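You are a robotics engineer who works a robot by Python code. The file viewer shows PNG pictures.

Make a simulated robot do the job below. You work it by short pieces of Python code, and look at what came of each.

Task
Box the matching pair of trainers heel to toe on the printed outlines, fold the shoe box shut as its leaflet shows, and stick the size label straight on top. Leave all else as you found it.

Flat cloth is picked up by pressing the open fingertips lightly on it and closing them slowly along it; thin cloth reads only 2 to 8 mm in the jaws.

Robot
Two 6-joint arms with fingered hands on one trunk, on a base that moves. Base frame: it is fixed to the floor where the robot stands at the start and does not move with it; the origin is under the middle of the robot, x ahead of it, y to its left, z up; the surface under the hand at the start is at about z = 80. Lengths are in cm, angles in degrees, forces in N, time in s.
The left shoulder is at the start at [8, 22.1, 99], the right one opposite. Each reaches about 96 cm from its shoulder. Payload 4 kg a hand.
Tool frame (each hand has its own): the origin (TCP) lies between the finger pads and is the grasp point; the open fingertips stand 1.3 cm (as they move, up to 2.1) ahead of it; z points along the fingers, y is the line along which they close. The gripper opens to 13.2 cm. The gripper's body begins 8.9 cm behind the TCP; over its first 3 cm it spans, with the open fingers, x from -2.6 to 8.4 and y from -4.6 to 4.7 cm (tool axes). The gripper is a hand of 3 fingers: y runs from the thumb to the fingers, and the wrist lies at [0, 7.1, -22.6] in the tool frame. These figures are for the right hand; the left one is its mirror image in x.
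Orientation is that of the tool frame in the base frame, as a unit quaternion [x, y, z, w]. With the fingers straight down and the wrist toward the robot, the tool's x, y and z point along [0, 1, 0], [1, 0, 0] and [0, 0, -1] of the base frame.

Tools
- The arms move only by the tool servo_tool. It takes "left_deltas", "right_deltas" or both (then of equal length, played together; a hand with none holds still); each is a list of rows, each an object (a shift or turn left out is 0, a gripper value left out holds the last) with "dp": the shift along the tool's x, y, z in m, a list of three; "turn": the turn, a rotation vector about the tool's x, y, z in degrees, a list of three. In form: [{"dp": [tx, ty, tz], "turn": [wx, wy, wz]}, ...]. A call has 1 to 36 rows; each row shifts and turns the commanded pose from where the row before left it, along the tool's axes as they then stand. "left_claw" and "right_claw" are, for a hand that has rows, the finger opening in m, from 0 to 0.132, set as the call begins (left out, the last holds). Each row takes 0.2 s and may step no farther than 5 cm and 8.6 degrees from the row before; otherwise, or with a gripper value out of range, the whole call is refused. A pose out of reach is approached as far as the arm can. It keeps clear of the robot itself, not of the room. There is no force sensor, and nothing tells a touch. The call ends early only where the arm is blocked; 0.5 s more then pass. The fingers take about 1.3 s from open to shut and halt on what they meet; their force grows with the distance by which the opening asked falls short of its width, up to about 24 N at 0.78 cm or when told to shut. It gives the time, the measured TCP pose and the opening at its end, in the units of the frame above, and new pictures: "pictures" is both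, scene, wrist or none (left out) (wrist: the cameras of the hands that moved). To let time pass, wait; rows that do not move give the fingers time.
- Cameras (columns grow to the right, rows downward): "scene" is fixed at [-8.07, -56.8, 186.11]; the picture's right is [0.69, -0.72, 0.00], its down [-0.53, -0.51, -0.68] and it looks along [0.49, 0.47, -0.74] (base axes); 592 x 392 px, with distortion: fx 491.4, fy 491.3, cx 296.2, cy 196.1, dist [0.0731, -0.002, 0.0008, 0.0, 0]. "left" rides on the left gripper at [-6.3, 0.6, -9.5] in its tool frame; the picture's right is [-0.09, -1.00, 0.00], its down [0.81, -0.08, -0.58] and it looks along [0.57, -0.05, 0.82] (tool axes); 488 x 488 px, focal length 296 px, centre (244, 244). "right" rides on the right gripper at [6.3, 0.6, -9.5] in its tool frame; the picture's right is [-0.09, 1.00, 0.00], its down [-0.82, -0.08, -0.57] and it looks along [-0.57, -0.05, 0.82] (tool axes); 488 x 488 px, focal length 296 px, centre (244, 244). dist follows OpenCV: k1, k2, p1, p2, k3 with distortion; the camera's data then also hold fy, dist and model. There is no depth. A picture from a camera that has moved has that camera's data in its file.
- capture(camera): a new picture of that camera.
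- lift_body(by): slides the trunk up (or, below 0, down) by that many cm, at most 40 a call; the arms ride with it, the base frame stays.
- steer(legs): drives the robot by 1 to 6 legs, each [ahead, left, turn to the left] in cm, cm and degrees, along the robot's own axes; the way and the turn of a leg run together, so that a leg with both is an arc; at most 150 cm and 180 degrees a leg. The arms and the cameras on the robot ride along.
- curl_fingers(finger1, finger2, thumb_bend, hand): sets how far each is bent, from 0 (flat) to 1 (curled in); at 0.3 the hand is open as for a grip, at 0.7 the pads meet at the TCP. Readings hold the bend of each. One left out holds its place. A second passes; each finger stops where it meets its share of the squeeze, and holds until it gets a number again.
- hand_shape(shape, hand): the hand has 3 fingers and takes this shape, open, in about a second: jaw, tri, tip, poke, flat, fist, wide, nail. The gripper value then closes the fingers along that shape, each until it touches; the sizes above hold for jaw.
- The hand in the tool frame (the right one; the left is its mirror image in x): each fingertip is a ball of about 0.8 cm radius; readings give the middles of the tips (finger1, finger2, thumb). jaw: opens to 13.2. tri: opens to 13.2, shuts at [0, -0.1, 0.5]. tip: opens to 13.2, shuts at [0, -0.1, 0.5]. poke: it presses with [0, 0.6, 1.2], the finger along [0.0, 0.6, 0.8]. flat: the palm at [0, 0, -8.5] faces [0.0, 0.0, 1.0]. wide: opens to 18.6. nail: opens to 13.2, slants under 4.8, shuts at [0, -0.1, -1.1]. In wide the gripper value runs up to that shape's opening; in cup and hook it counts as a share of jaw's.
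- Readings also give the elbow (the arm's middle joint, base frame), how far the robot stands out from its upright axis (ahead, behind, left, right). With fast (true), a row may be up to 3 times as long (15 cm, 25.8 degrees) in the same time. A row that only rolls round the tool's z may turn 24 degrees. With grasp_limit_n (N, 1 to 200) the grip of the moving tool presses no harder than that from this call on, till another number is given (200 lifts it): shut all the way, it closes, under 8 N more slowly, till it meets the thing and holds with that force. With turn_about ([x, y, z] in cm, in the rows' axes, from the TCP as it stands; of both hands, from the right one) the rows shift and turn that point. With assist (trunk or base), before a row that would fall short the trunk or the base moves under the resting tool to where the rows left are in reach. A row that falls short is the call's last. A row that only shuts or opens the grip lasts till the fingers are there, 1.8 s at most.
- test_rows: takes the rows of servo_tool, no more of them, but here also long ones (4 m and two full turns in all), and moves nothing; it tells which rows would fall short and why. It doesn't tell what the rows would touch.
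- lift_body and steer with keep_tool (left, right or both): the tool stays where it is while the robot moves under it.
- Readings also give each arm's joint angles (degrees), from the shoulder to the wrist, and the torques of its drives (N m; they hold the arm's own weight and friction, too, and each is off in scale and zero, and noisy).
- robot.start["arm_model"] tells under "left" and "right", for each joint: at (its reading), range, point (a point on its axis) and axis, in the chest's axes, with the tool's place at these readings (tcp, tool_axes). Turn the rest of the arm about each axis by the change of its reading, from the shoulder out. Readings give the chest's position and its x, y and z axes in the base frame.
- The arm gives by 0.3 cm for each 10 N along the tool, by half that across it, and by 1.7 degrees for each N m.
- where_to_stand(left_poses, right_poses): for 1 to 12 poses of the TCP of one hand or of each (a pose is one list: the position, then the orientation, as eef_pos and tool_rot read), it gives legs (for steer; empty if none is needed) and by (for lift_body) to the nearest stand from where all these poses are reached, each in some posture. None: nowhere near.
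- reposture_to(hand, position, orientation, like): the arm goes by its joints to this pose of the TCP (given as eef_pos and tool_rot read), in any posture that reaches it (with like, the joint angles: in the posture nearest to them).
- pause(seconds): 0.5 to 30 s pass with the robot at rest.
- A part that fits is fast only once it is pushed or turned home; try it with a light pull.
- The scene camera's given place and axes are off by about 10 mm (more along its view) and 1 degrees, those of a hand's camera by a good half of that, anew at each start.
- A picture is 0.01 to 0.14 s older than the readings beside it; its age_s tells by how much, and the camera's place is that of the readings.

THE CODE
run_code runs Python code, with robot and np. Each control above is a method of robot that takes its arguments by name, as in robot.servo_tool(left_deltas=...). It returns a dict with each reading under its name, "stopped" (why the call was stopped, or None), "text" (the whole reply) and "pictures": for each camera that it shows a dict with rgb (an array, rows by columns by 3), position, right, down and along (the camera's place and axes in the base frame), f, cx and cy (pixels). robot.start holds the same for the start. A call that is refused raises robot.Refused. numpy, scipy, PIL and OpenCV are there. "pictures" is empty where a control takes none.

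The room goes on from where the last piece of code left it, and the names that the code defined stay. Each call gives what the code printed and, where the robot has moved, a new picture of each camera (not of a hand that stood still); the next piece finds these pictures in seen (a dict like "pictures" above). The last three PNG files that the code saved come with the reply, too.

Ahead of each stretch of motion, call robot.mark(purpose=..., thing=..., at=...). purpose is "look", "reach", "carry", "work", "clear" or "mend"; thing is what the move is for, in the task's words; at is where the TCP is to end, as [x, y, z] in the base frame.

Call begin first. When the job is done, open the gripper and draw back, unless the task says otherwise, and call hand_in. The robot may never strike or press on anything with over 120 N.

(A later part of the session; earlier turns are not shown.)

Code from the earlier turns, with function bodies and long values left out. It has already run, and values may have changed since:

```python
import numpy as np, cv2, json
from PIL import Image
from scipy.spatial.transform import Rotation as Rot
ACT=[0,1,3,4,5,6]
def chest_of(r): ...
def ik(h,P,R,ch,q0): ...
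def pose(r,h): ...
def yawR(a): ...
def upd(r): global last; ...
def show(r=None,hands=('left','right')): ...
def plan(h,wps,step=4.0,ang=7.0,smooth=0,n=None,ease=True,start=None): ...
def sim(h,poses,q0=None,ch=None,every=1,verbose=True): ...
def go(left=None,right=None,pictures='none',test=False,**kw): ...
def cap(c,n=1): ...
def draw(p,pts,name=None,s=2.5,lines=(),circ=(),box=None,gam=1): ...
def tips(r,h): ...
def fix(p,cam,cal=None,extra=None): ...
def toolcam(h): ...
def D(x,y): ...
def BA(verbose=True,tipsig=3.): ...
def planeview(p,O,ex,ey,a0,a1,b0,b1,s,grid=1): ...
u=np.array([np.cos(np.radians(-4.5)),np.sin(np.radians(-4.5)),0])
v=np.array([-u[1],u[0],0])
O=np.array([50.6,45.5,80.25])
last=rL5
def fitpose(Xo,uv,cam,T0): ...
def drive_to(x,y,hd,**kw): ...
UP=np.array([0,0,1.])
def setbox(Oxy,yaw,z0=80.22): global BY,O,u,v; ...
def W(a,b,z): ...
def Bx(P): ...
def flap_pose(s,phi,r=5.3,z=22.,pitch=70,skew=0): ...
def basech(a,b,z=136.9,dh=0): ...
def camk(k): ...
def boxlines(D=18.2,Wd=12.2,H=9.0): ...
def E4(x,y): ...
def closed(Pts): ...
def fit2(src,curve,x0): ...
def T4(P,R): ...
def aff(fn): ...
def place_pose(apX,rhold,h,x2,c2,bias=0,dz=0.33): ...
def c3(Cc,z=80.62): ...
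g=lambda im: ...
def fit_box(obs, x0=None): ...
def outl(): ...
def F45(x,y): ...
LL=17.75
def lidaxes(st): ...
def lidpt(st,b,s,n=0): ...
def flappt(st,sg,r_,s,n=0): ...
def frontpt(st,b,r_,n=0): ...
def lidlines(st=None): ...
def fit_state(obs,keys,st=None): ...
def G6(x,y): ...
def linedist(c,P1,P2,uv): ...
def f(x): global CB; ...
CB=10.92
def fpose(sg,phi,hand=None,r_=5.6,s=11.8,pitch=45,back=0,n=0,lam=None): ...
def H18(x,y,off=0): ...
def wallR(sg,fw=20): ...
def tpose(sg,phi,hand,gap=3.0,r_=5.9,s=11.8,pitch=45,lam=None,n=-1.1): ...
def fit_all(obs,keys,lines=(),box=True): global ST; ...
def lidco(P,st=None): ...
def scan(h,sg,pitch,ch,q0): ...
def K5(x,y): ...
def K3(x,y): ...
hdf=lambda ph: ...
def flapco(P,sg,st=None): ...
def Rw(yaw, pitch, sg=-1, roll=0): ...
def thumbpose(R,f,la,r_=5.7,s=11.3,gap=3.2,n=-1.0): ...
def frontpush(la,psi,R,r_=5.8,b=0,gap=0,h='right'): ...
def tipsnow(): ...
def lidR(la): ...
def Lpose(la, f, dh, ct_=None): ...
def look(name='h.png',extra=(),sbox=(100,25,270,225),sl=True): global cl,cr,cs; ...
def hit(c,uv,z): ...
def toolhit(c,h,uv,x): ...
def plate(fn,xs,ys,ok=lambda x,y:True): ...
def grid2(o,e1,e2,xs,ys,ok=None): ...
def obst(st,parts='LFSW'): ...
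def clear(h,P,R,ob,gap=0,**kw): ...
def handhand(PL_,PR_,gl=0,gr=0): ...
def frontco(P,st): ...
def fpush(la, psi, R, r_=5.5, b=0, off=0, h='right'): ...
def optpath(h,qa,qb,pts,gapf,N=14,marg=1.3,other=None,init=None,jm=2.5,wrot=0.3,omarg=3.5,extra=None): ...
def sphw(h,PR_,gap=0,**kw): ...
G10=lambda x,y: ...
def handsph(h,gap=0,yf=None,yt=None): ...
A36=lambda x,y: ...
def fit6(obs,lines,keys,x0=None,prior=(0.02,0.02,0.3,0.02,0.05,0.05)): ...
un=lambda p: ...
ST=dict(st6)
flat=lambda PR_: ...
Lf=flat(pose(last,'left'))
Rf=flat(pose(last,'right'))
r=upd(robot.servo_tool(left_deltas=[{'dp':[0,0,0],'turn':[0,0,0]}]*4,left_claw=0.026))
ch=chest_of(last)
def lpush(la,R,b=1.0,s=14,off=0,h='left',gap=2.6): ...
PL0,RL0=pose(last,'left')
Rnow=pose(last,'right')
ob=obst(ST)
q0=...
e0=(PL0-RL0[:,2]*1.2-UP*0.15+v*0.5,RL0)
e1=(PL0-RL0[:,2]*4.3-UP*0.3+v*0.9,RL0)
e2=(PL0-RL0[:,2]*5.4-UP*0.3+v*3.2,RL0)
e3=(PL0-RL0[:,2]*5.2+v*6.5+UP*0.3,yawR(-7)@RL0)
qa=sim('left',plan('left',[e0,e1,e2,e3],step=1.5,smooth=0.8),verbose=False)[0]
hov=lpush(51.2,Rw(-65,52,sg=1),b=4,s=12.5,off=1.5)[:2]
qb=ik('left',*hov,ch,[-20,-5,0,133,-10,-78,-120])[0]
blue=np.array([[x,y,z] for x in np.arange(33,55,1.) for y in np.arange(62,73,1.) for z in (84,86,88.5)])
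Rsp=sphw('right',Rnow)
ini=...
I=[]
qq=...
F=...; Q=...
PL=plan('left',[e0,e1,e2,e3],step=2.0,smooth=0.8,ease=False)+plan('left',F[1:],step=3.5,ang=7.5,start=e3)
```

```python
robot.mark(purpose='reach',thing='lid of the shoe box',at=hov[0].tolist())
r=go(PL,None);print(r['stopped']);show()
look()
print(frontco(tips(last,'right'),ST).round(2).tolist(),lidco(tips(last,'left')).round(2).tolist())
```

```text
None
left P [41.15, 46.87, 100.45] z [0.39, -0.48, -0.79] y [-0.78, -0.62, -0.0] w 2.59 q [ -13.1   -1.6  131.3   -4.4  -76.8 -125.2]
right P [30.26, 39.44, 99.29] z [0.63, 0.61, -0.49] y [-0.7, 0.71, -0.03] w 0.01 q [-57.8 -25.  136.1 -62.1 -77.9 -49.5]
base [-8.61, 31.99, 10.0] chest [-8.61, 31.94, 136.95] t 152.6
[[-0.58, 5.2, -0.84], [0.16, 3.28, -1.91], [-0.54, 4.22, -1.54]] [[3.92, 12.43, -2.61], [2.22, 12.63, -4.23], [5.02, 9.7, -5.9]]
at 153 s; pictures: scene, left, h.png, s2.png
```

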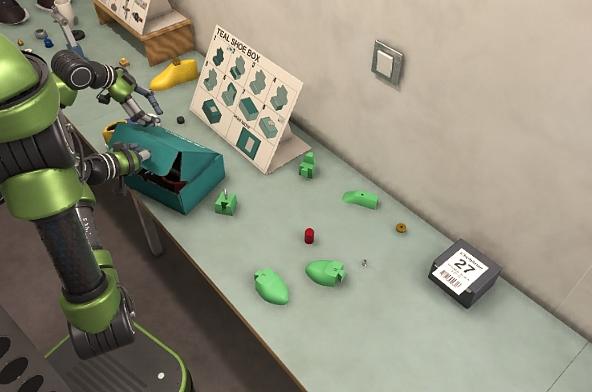

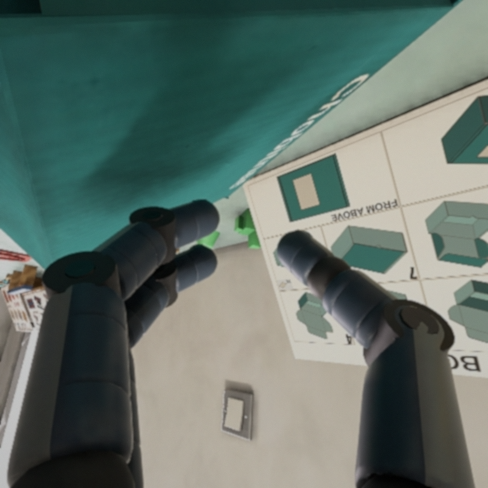

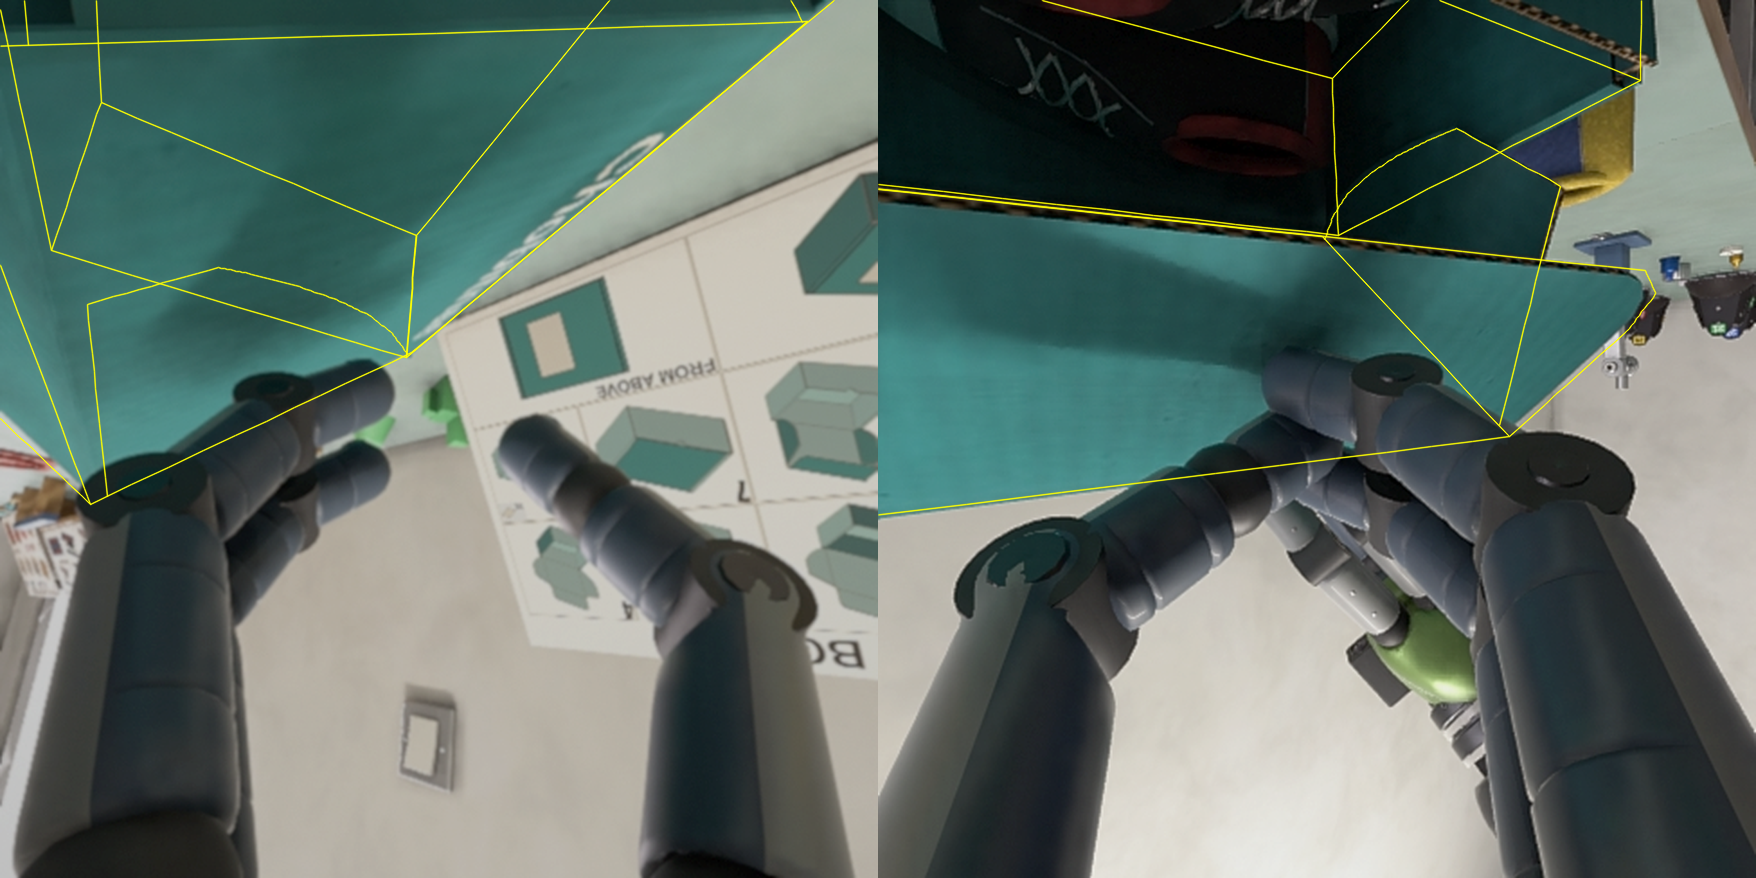

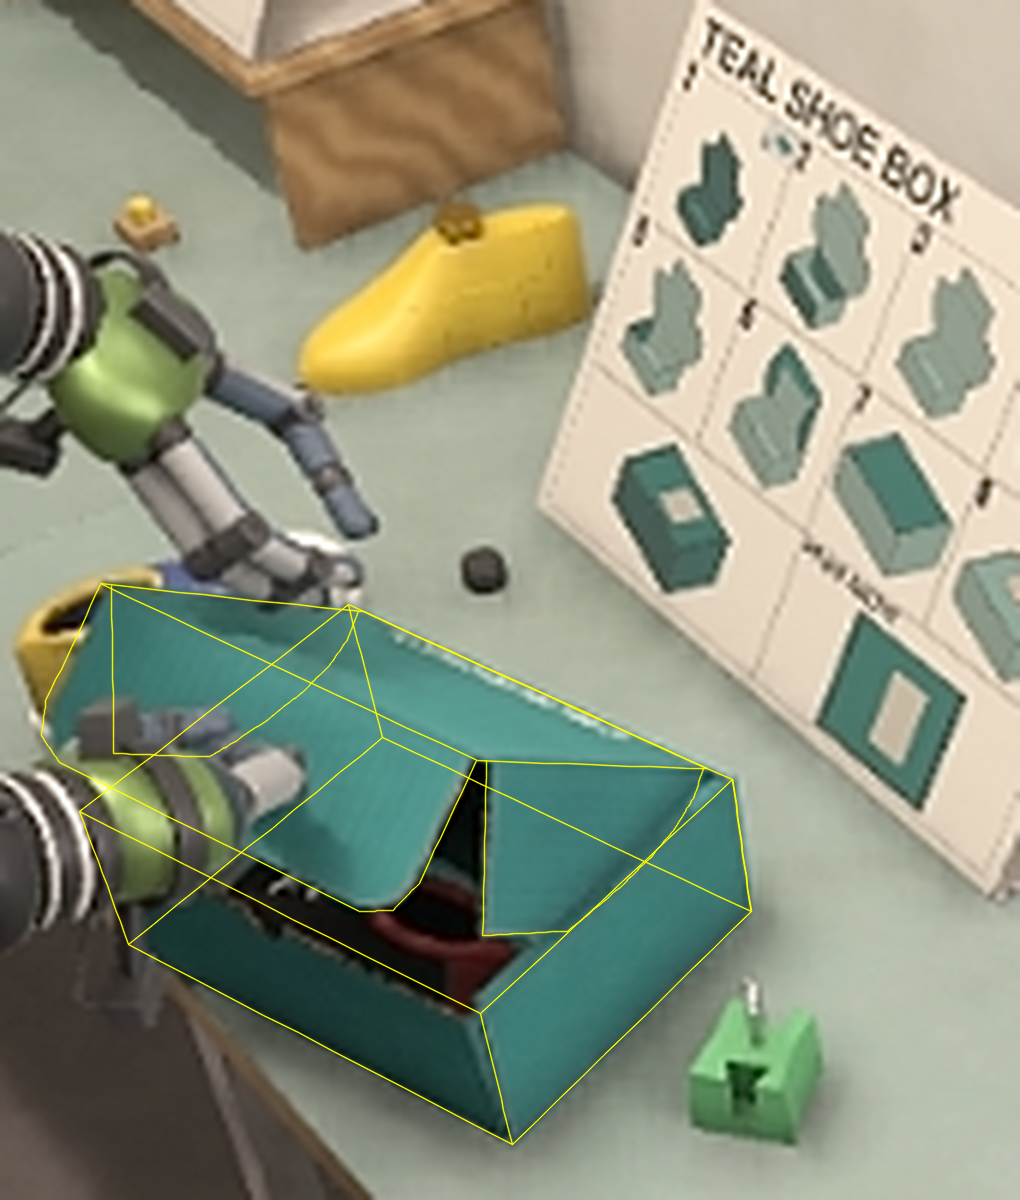

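```python
f1t=np.array([1.21,0.05,0.34]);Rn=pose(last,'right')[1]
def f1pose(la,psi,R,r_,b=-0.5,n=-0.95): return frontpt(dict(ST,lam=la,psi=psi),b,r_,n)-R@f1t,R
def Rmix(R0,R1,t): return R0@Rot.from_rotvec(Rot.from_matrix(R0.T@R1).as_rotvec()*t).as_matrix()
R1=Rw(28,17)
wp=[f1pose(51.2+3.8*t,77.3+27.7*t,Rmix(Rn,R1,t),5.15-0.27*t) for t in np.linspace(0,1,6)[1:]]
print(frontco(np.array(last['right_fingertips'])@R1.T+wp[-1][0],dict(ST,lam=55,psi=105)).round(2).tolist(),clear('right',*wp[-1],obst(dict(ST,lam=55,psi=105))))
PR=plan('right',wp,step=0.6,ang=3);t=go(None,PR,test=True);print(len(PR),t)
if t.startswith('every row'):
    robot.mark(purpose='work',thing='front flap of the shoe box',at=wp[-1][0].tolist())
    r=go(None,PR);print(r['stopped']);show();ST.update(lam=55,psi=105)
    look()
    print(frontco(tips(last,'right'),ST).round(2).tolist(),last['right_fingertips'])
```

```text
[[-0.5, 4.88, -0.95], [-0.08, 2.61, -1.21], [-0.63, 3.71, -1.22]] {'lid': (1.82, 'f2'), 'front': (0.0, 'f1'), 'flap+1': (9.83, 'f2.1'), 'flap-1': (5.72, 'th.2'), 'walls': (5.47, 'f1.0')}
6 every row is in reach
right fingertips at the last pose, as now bent (base frame): [[31.3, 39.7, 95.5], [31.7, 40.3, 97.8], [31.5, 39.7, 96.7]]
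None
left P [41.15, 46.89, 100.43] z [0.39, -0.48, -0.79] y [-0.78, -0.62, -0.0] w 2.59 q [ -13.1   -1.6  131.3   -4.4  -76.8 -125.2]
right P [31.35, 39.7, 96.64] z [0.72, 0.63, -0.29] y [-0.66, 0.75, -0.0] w 0.01 q [-58.7 -27.4 126.1 -73.2 -71.3 -25.2]
base [-8.61, 31.99, 10.0] chest [-8.61, 31.95, 136.95] t 154.4
[[-0.42, 4.9, -0.97], [0.02, 2.63, -1.23], [-0.39, 3.73, -1.35]] [[1.21, 0.05, 0.34], [-1.11, 0.17, 0.33], [0.02, 0.05, 0.03]]
at 154 s; pictures: scene, right, h.png, s2.png
```

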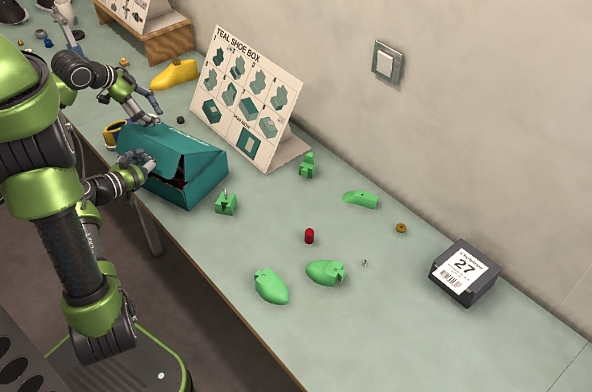

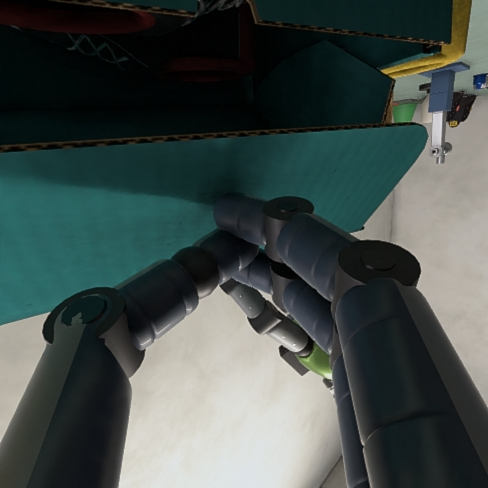

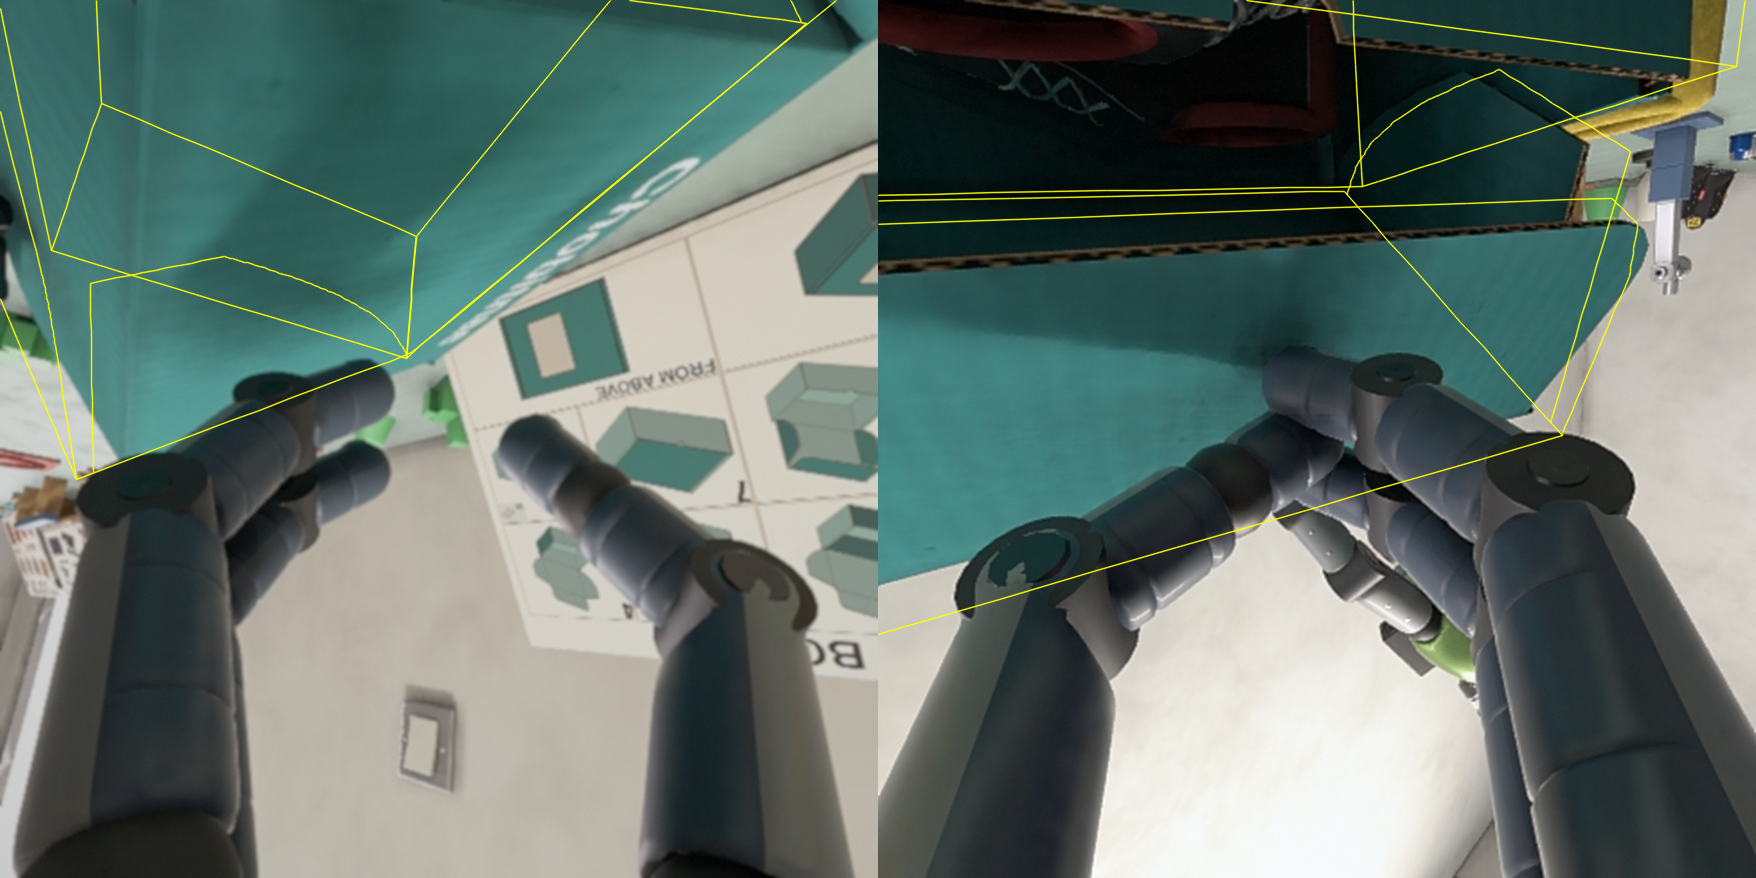

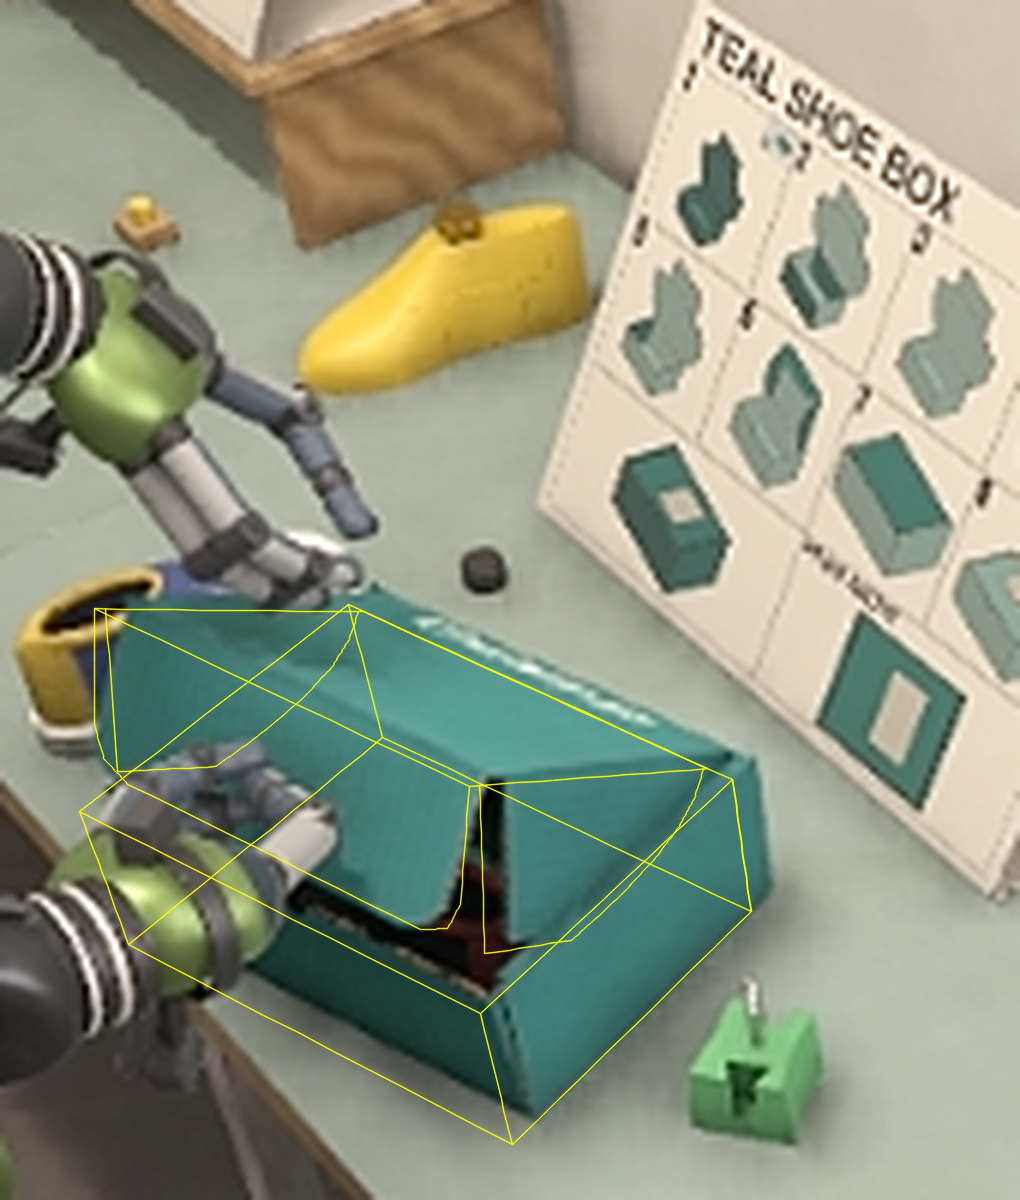

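```python
cs=fix(cap('scene',6),'scene');crr=fix(cap('right',4),'right');cll=fix(cap('left',4),'left')
draw(cs,[],'s1.png',s=10,box=(105,105,235,225),gam=0.7)
draw(crr,[],'a.png',s=3.6,box=(0,0,488,340),gam=0.5)
draw(cll,[],'b.png',s=3.6,box=(0,0,488,300),gam=0.7)
```

```text
at 154 s; pictures: s1.png, a.png, b.png
```

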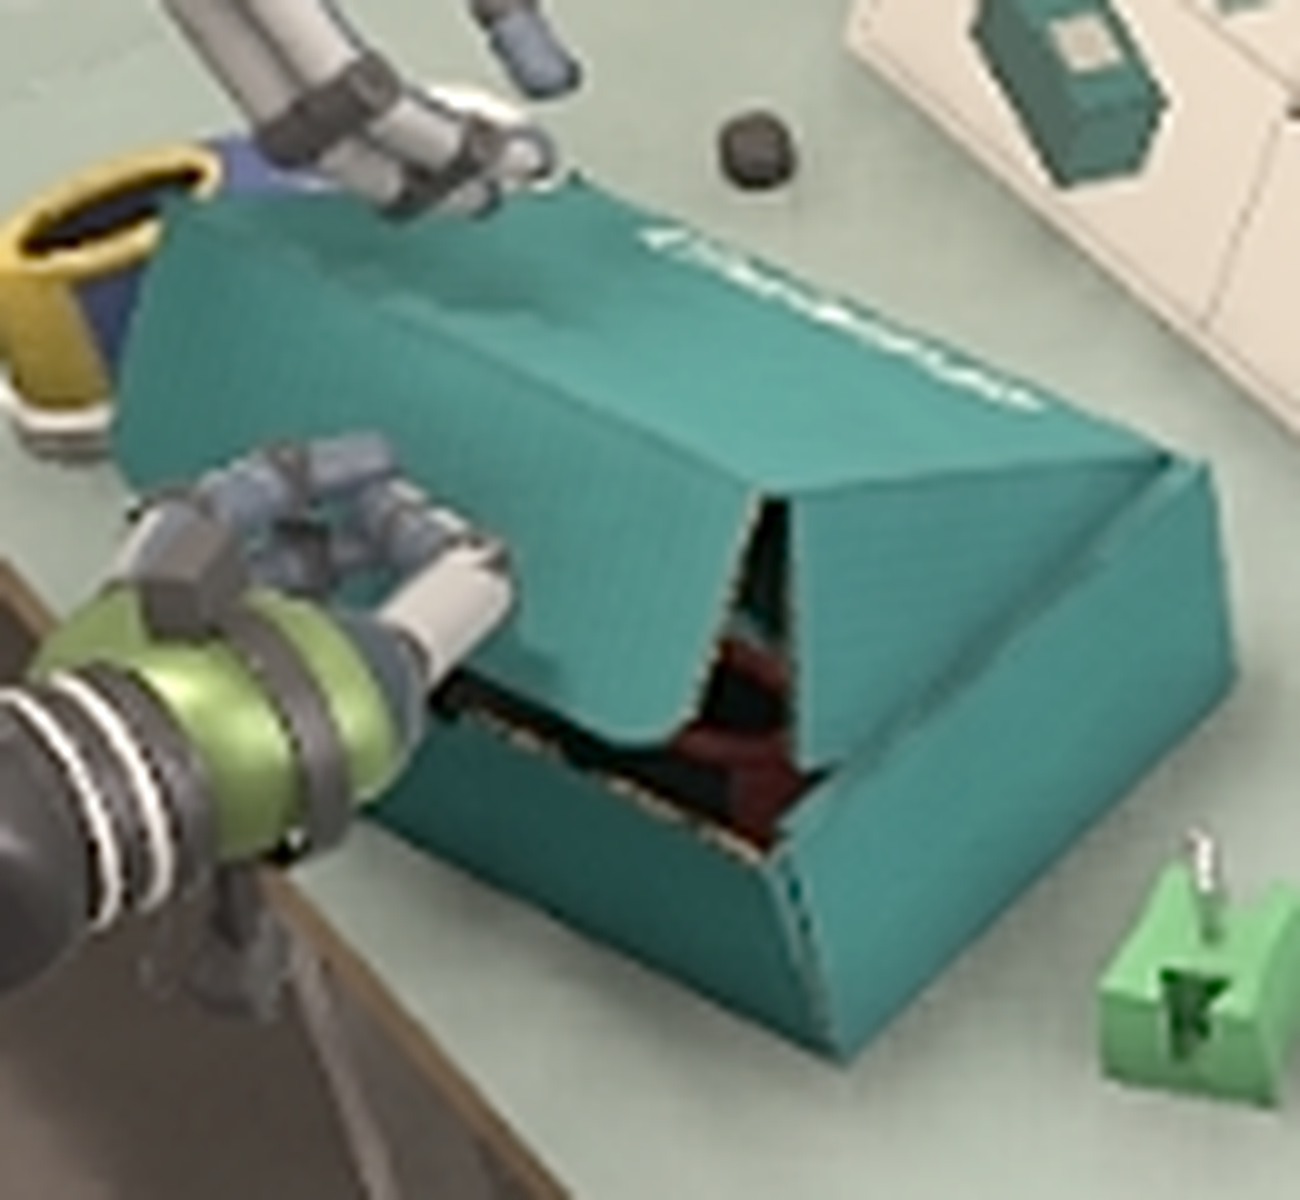

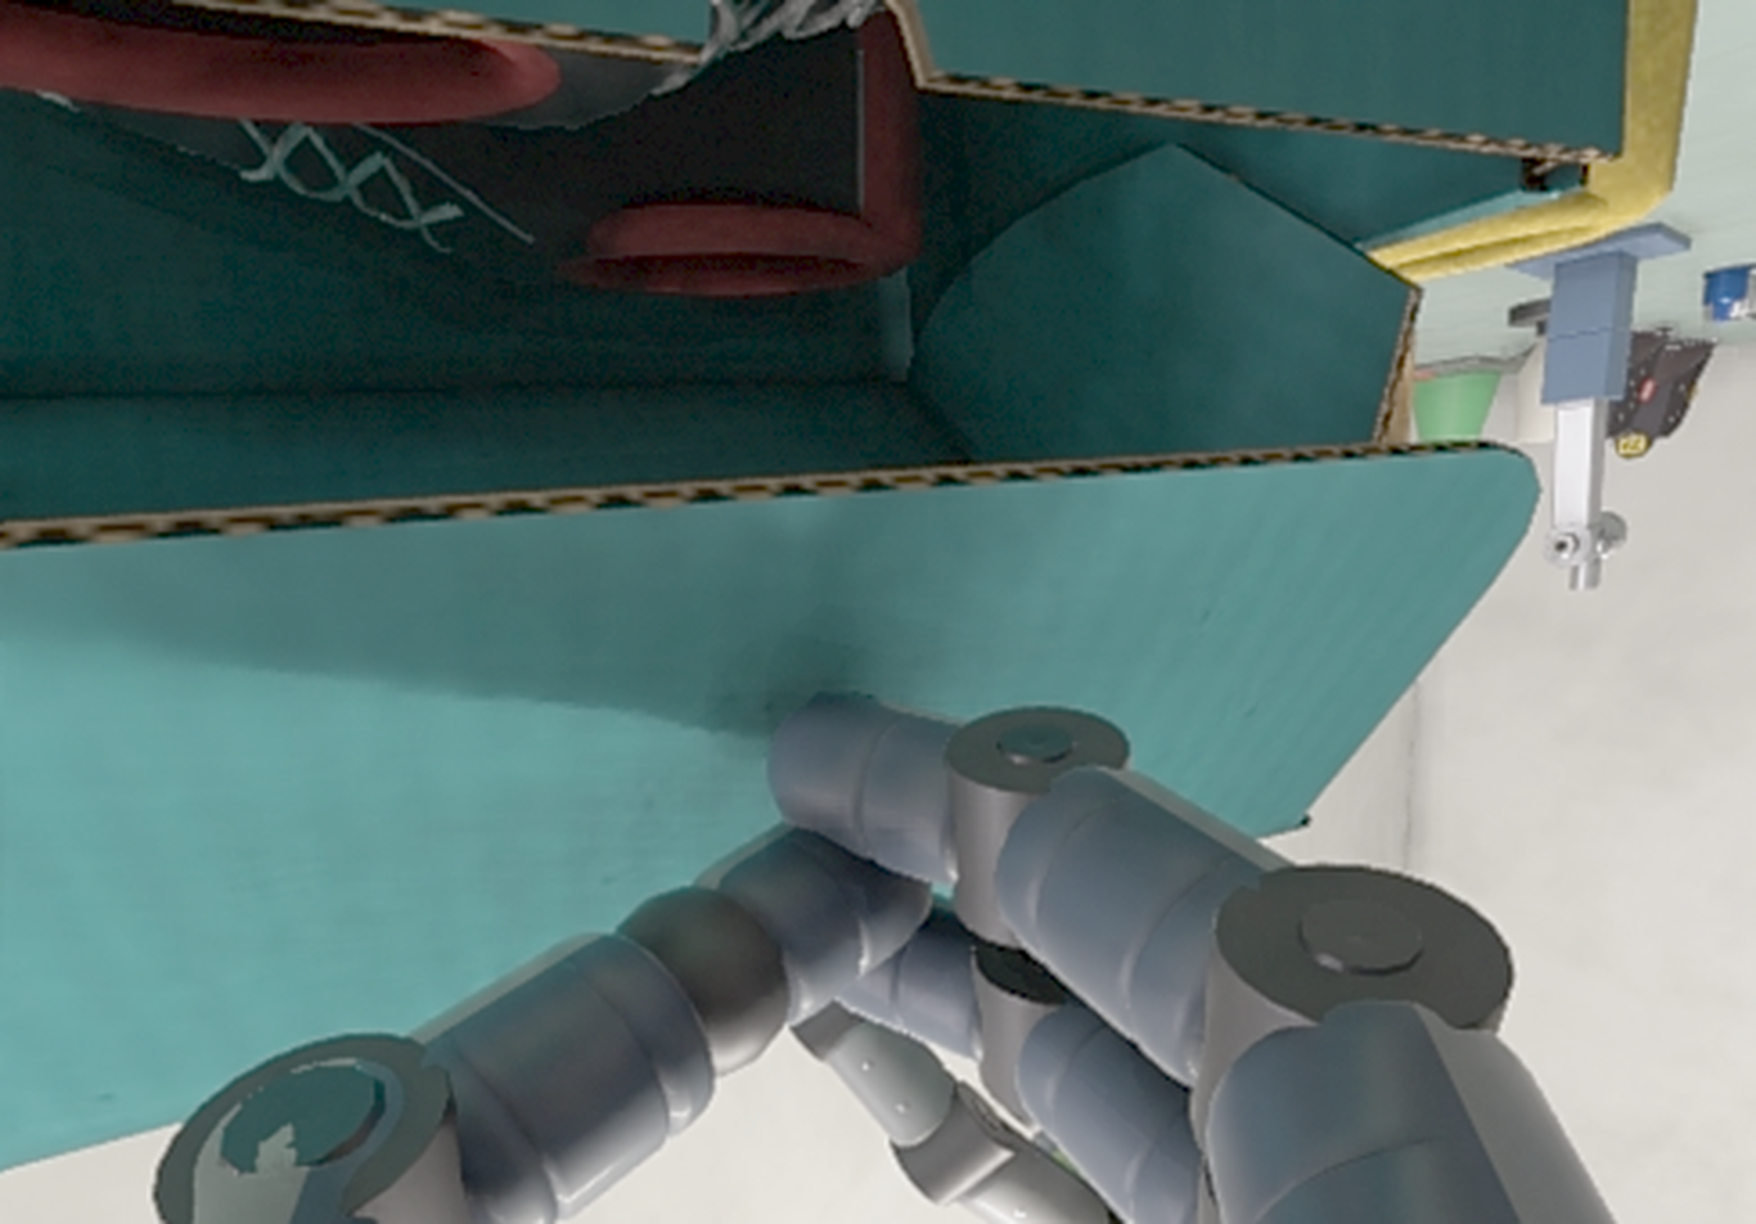

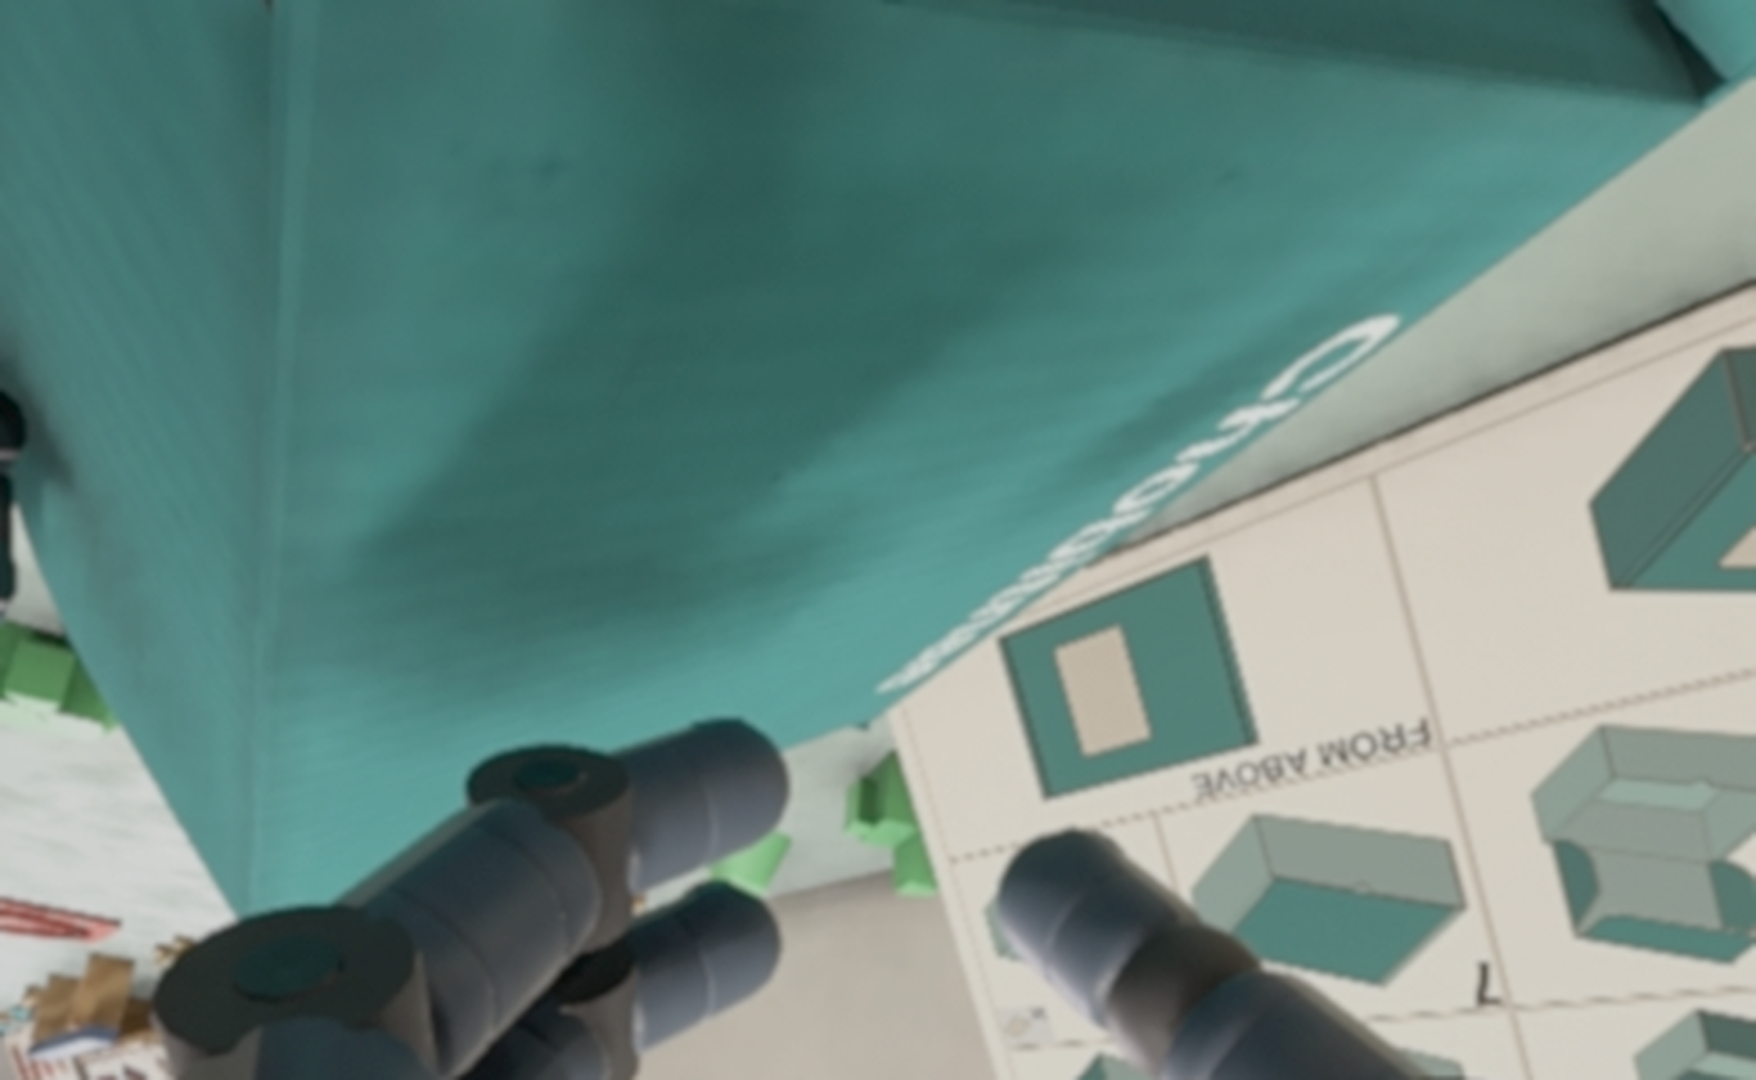

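```python
cl_leaf=cll
ST.update(lam=57,psi=90)
obs=[(cs,lambda s:W(-18.1,-12.2,0.05),*G10(848,1064)),(cs,lambda s:W(-0.1,-12.2,0.05),*G10(1238,676)),(cs,lambda s:W(-0.1,-12.2,9.0),*G10(1207,460)),(cs,lambda s:W(-0.1,12.0,9.05),*G10(573,173)),
(cs,lambda s:lidpt(s,-CB,17.3),*G10(792,494)),(cs,lambda s:lidpt(s,CB,LL,-0.1),*G10(175,200)),(cs,lambda s:flappt(s,-1,8.12,13.9),*G10(802,772)),
(crr,lambda s:lidpt(s,CB+0.15,LL,-0.15),*A36(1310,824)),(crr,lambda s:flappt(s,1,8.12,13.9),*A36(1414,290)),(crr,lambda s:lidpt(s,CB-0.15,0.15,0.15),*A36(908,382)),
(cll,lambda s:lidpt(s,CB+0.15,0,-0.15),*A36(1705,100))]
lines=[(cs,lambda s:(W(-18.2,-12,0.05),W(-18.2,12,0.05)),*G10(*p)) for p in [(400,838),(600,940)]]+[(crr,lambda s:(frontpt(s,-8,7.8),frontpt(s,8,7.8)),*A36(*p)) for p in [(0,535),(600,498),(1200,462),(1450,446)]]
lines+=[(crr,lambda s:(frontpt(s,-8,-0.1,-0.15),frontpt(s,8,-0.1,-0.15)),*A36(*p)) for p in [(0,1170),(180,1125)]]+[(crr,lambda s:(frontpt(s,10.5,1,-0.15),frontpt(s,10.5,5,-0.15)),*A36(*p)) for p in [(1340,778),(1480,610)]]
lines+=[(cs,lambda s:(frontpt(s,-8,7.8),frontpt(s,8,7.8)),*G10(*p)) for p in [(470,672),(600,740)]]+[(cll,lambda s:(lidpt(s,-8,LL,-0.05),lidpt(s,8,LL,-0.05)),*A36(*p)) for p in [(295,30),(258,780)]]+[(cll,lambda s:(lidpt(s,-8,-0.1,-0.15),lidpt(s,8,-0.1,-0.15)),*A36(*p)) for p in [(1600,180),(1130,545)]]
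T6,st6,x6=fit6(obs,lines,['lam','psi','hb'],prior=(0.002,0.002,0.5,0.002,0.5,0.5))
o6=T6(W(0,0,0));e6=T6(W(1,0,0))-o6;setbox(o6[:2],np.degrees(np.arctan2(e6[1],e6[0])));ST=st6;print(O,BY,ST)
print(frontco(tips(last,'right'),ST).round(2).tolist(),Bx(frontpt(ST,0,7.8)))
print('front wall top centre line',[hit(crr,A36(*p),8.95) for p in [(250,8),(700,54),(930,84),(1300,124),(1610,158)]])
```

```text
da,db,dz,yaw,roll,pitch [ 1.99  0.24 -0.4  -0.63  0.09 -0.04] {'lam': np.float64(56.0), 'psi': np.float64(87.7), 'hb': np.float64(-0.4)}
[-0.5 -0.1 -0.2  2.5  0.3  2.2  1.9  1.1 -2.6 -0.6 -4.1 -1.8 -1.6 -1.3 -1.1 -0.9 -2.1 -1.3 -2.  -1.4  3.5 -0.1 -1.3 -0.6 -0.5 -0.6 -0.4 -0.5  0.4  1.   2.2  5.  -2.8 -3.1  1.7  1.6 -1.7  3.5]
[50.13 44.75 80.22] 12.692482880485542 {'hb': -0.4062680006958988, 'lam': 55.96718978406194, 'fL': 88.5, 'fR': 88.5, 'psi': 87.6555317359784}
[[-0.77, 5.74, -1.01], [-0.33, 3.64, -1.9], [-0.74, 4.72, -1.7]] [-19.89  -0.    12.9 ]
front wall top centre line [array([-19.11,  -4.68,   8.95]), array([-19.21,  -1.27,   8.95]), array([-19.15,   1.05,   8.95]), array([-19.21,   5.87,   8.95]), array([-19.28,  11.62,   8.95])]
at 154 s; pictures: none, as the robot has not moved
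```

```python
def lidaxes(st):
    la=np.radians(st['lam']);return W(-0.15+st['hb'],0,9.25+st.get('hz',0)),-u*np.sin(la)+UP*np.cos(la),-u*np.cos(la)-UP*np.sin(la)
ST['hz']=0
T6,st6,x6=fit6(obs,lines,['lam','psi','hb','hz'],prior=(0.002,0.002,5,0.002,5,5))
o6=T6(W(0,0,0));e6=T6(W(1,0,0))-o6;setbox(o6[:2],np.degrees(np.arctan2(e6[1],e6[0])));ST=st6;print(O,BY,ST)
print(frontco(tips(last,'right'),ST).round(2).tolist(),Bx(frontpt(ST,0,7.8)))
for z in (8.7,8.95):
    print('front wall top centre line',[hit(crr,A36(*p),z) for p in [(250,8),(700,54),(930,84),(1300,124),(1610,158)]])
    print('scene',[hit(cs,G10(*p),z) for p in [(480,712),(620,785),(755,857)]])
a=draw(cll,[],s=1.8,lines=lidlines()+boxlines(),gam=0.8);b=draw(crr,[],s=1.8,lines=lidlines()+boxlines(),gam=0.6)
Image.fromarray(np.hstack([a,b])).save('h.png')
draw(cs,[],'s1.png',s=10,box=(105,105,235,225),gam=0.7,lines=lidlines()+boxlines())
```

```text
da,db,dz,yaw,roll,pitch [-0.19 -0.08 -0.    0.02  0.   -0.  ] {'lam': np.float64(55.9), 'psi': np.float64(87.7), 'hb': np.float64(-0.2), 'hz': np.float64(-0.4)}
[-1.4 -0.9 -0.8  1.6 -0.4  1.   0.9  0.1 -2.3 -0.5 -3.8 -1.5 -1.3 -1.1 -1.6 -1.2 -2.6 -1.8 -2.5 -2.   1.7 -0.1 -1.5 -0.8 -0.9 -0.6 -0.1 -0.2  0.3  1.   2.7  5.6 -2.8 -3.1  1.5  1.5 -0.7  4. ]
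[49.95 44.63 80.22] 12.71613708111221 {'hb': -0.23333053782738727, 'lam': 55.895164766022546, 'fL': 88.5, 'fR': 88.5, 'psi': 87.69895078386287, 'hz': -0.4113129682131068}
[[-0.69, 5.41, -1.23], [-0.25, 3.31, -2.12], [-0.66, 4.4, -1.92]] [-19.71   0.    12.51]
front wall top centre line [array([-18.27,  -4.57,   8.7 ]), array([-18.38,  -0.94,   8.7 ]), array([-18.31,   1.52,   8.7 ]), array([-18.38,   6.64,   8.7 ]), array([-18.45,  12.75,   8.7 ])]
scene [array([-18.74,  -1.54,   8.7 ]), array([-18.77,  -6.67,   8.7 ]), array([-18.84, -11.55,   8.7 ])]
front wall top centre line [array([-18.91,  -4.6 ,   8.95]), array([-19.02,  -1.19,   8.95]), array([-18.95,   1.13,   8.95]), array([-19.02,   5.95,   8.95]), array([-19.08,  11.71,   8.95])]
scene [array([-18.9 ,  -1.76,   8.95]), array([-18.93,  -6.88,   8.95]), array([-18.99, -11.74,   8.95])]
at 154 s; pictures: h.png, s1.png
```

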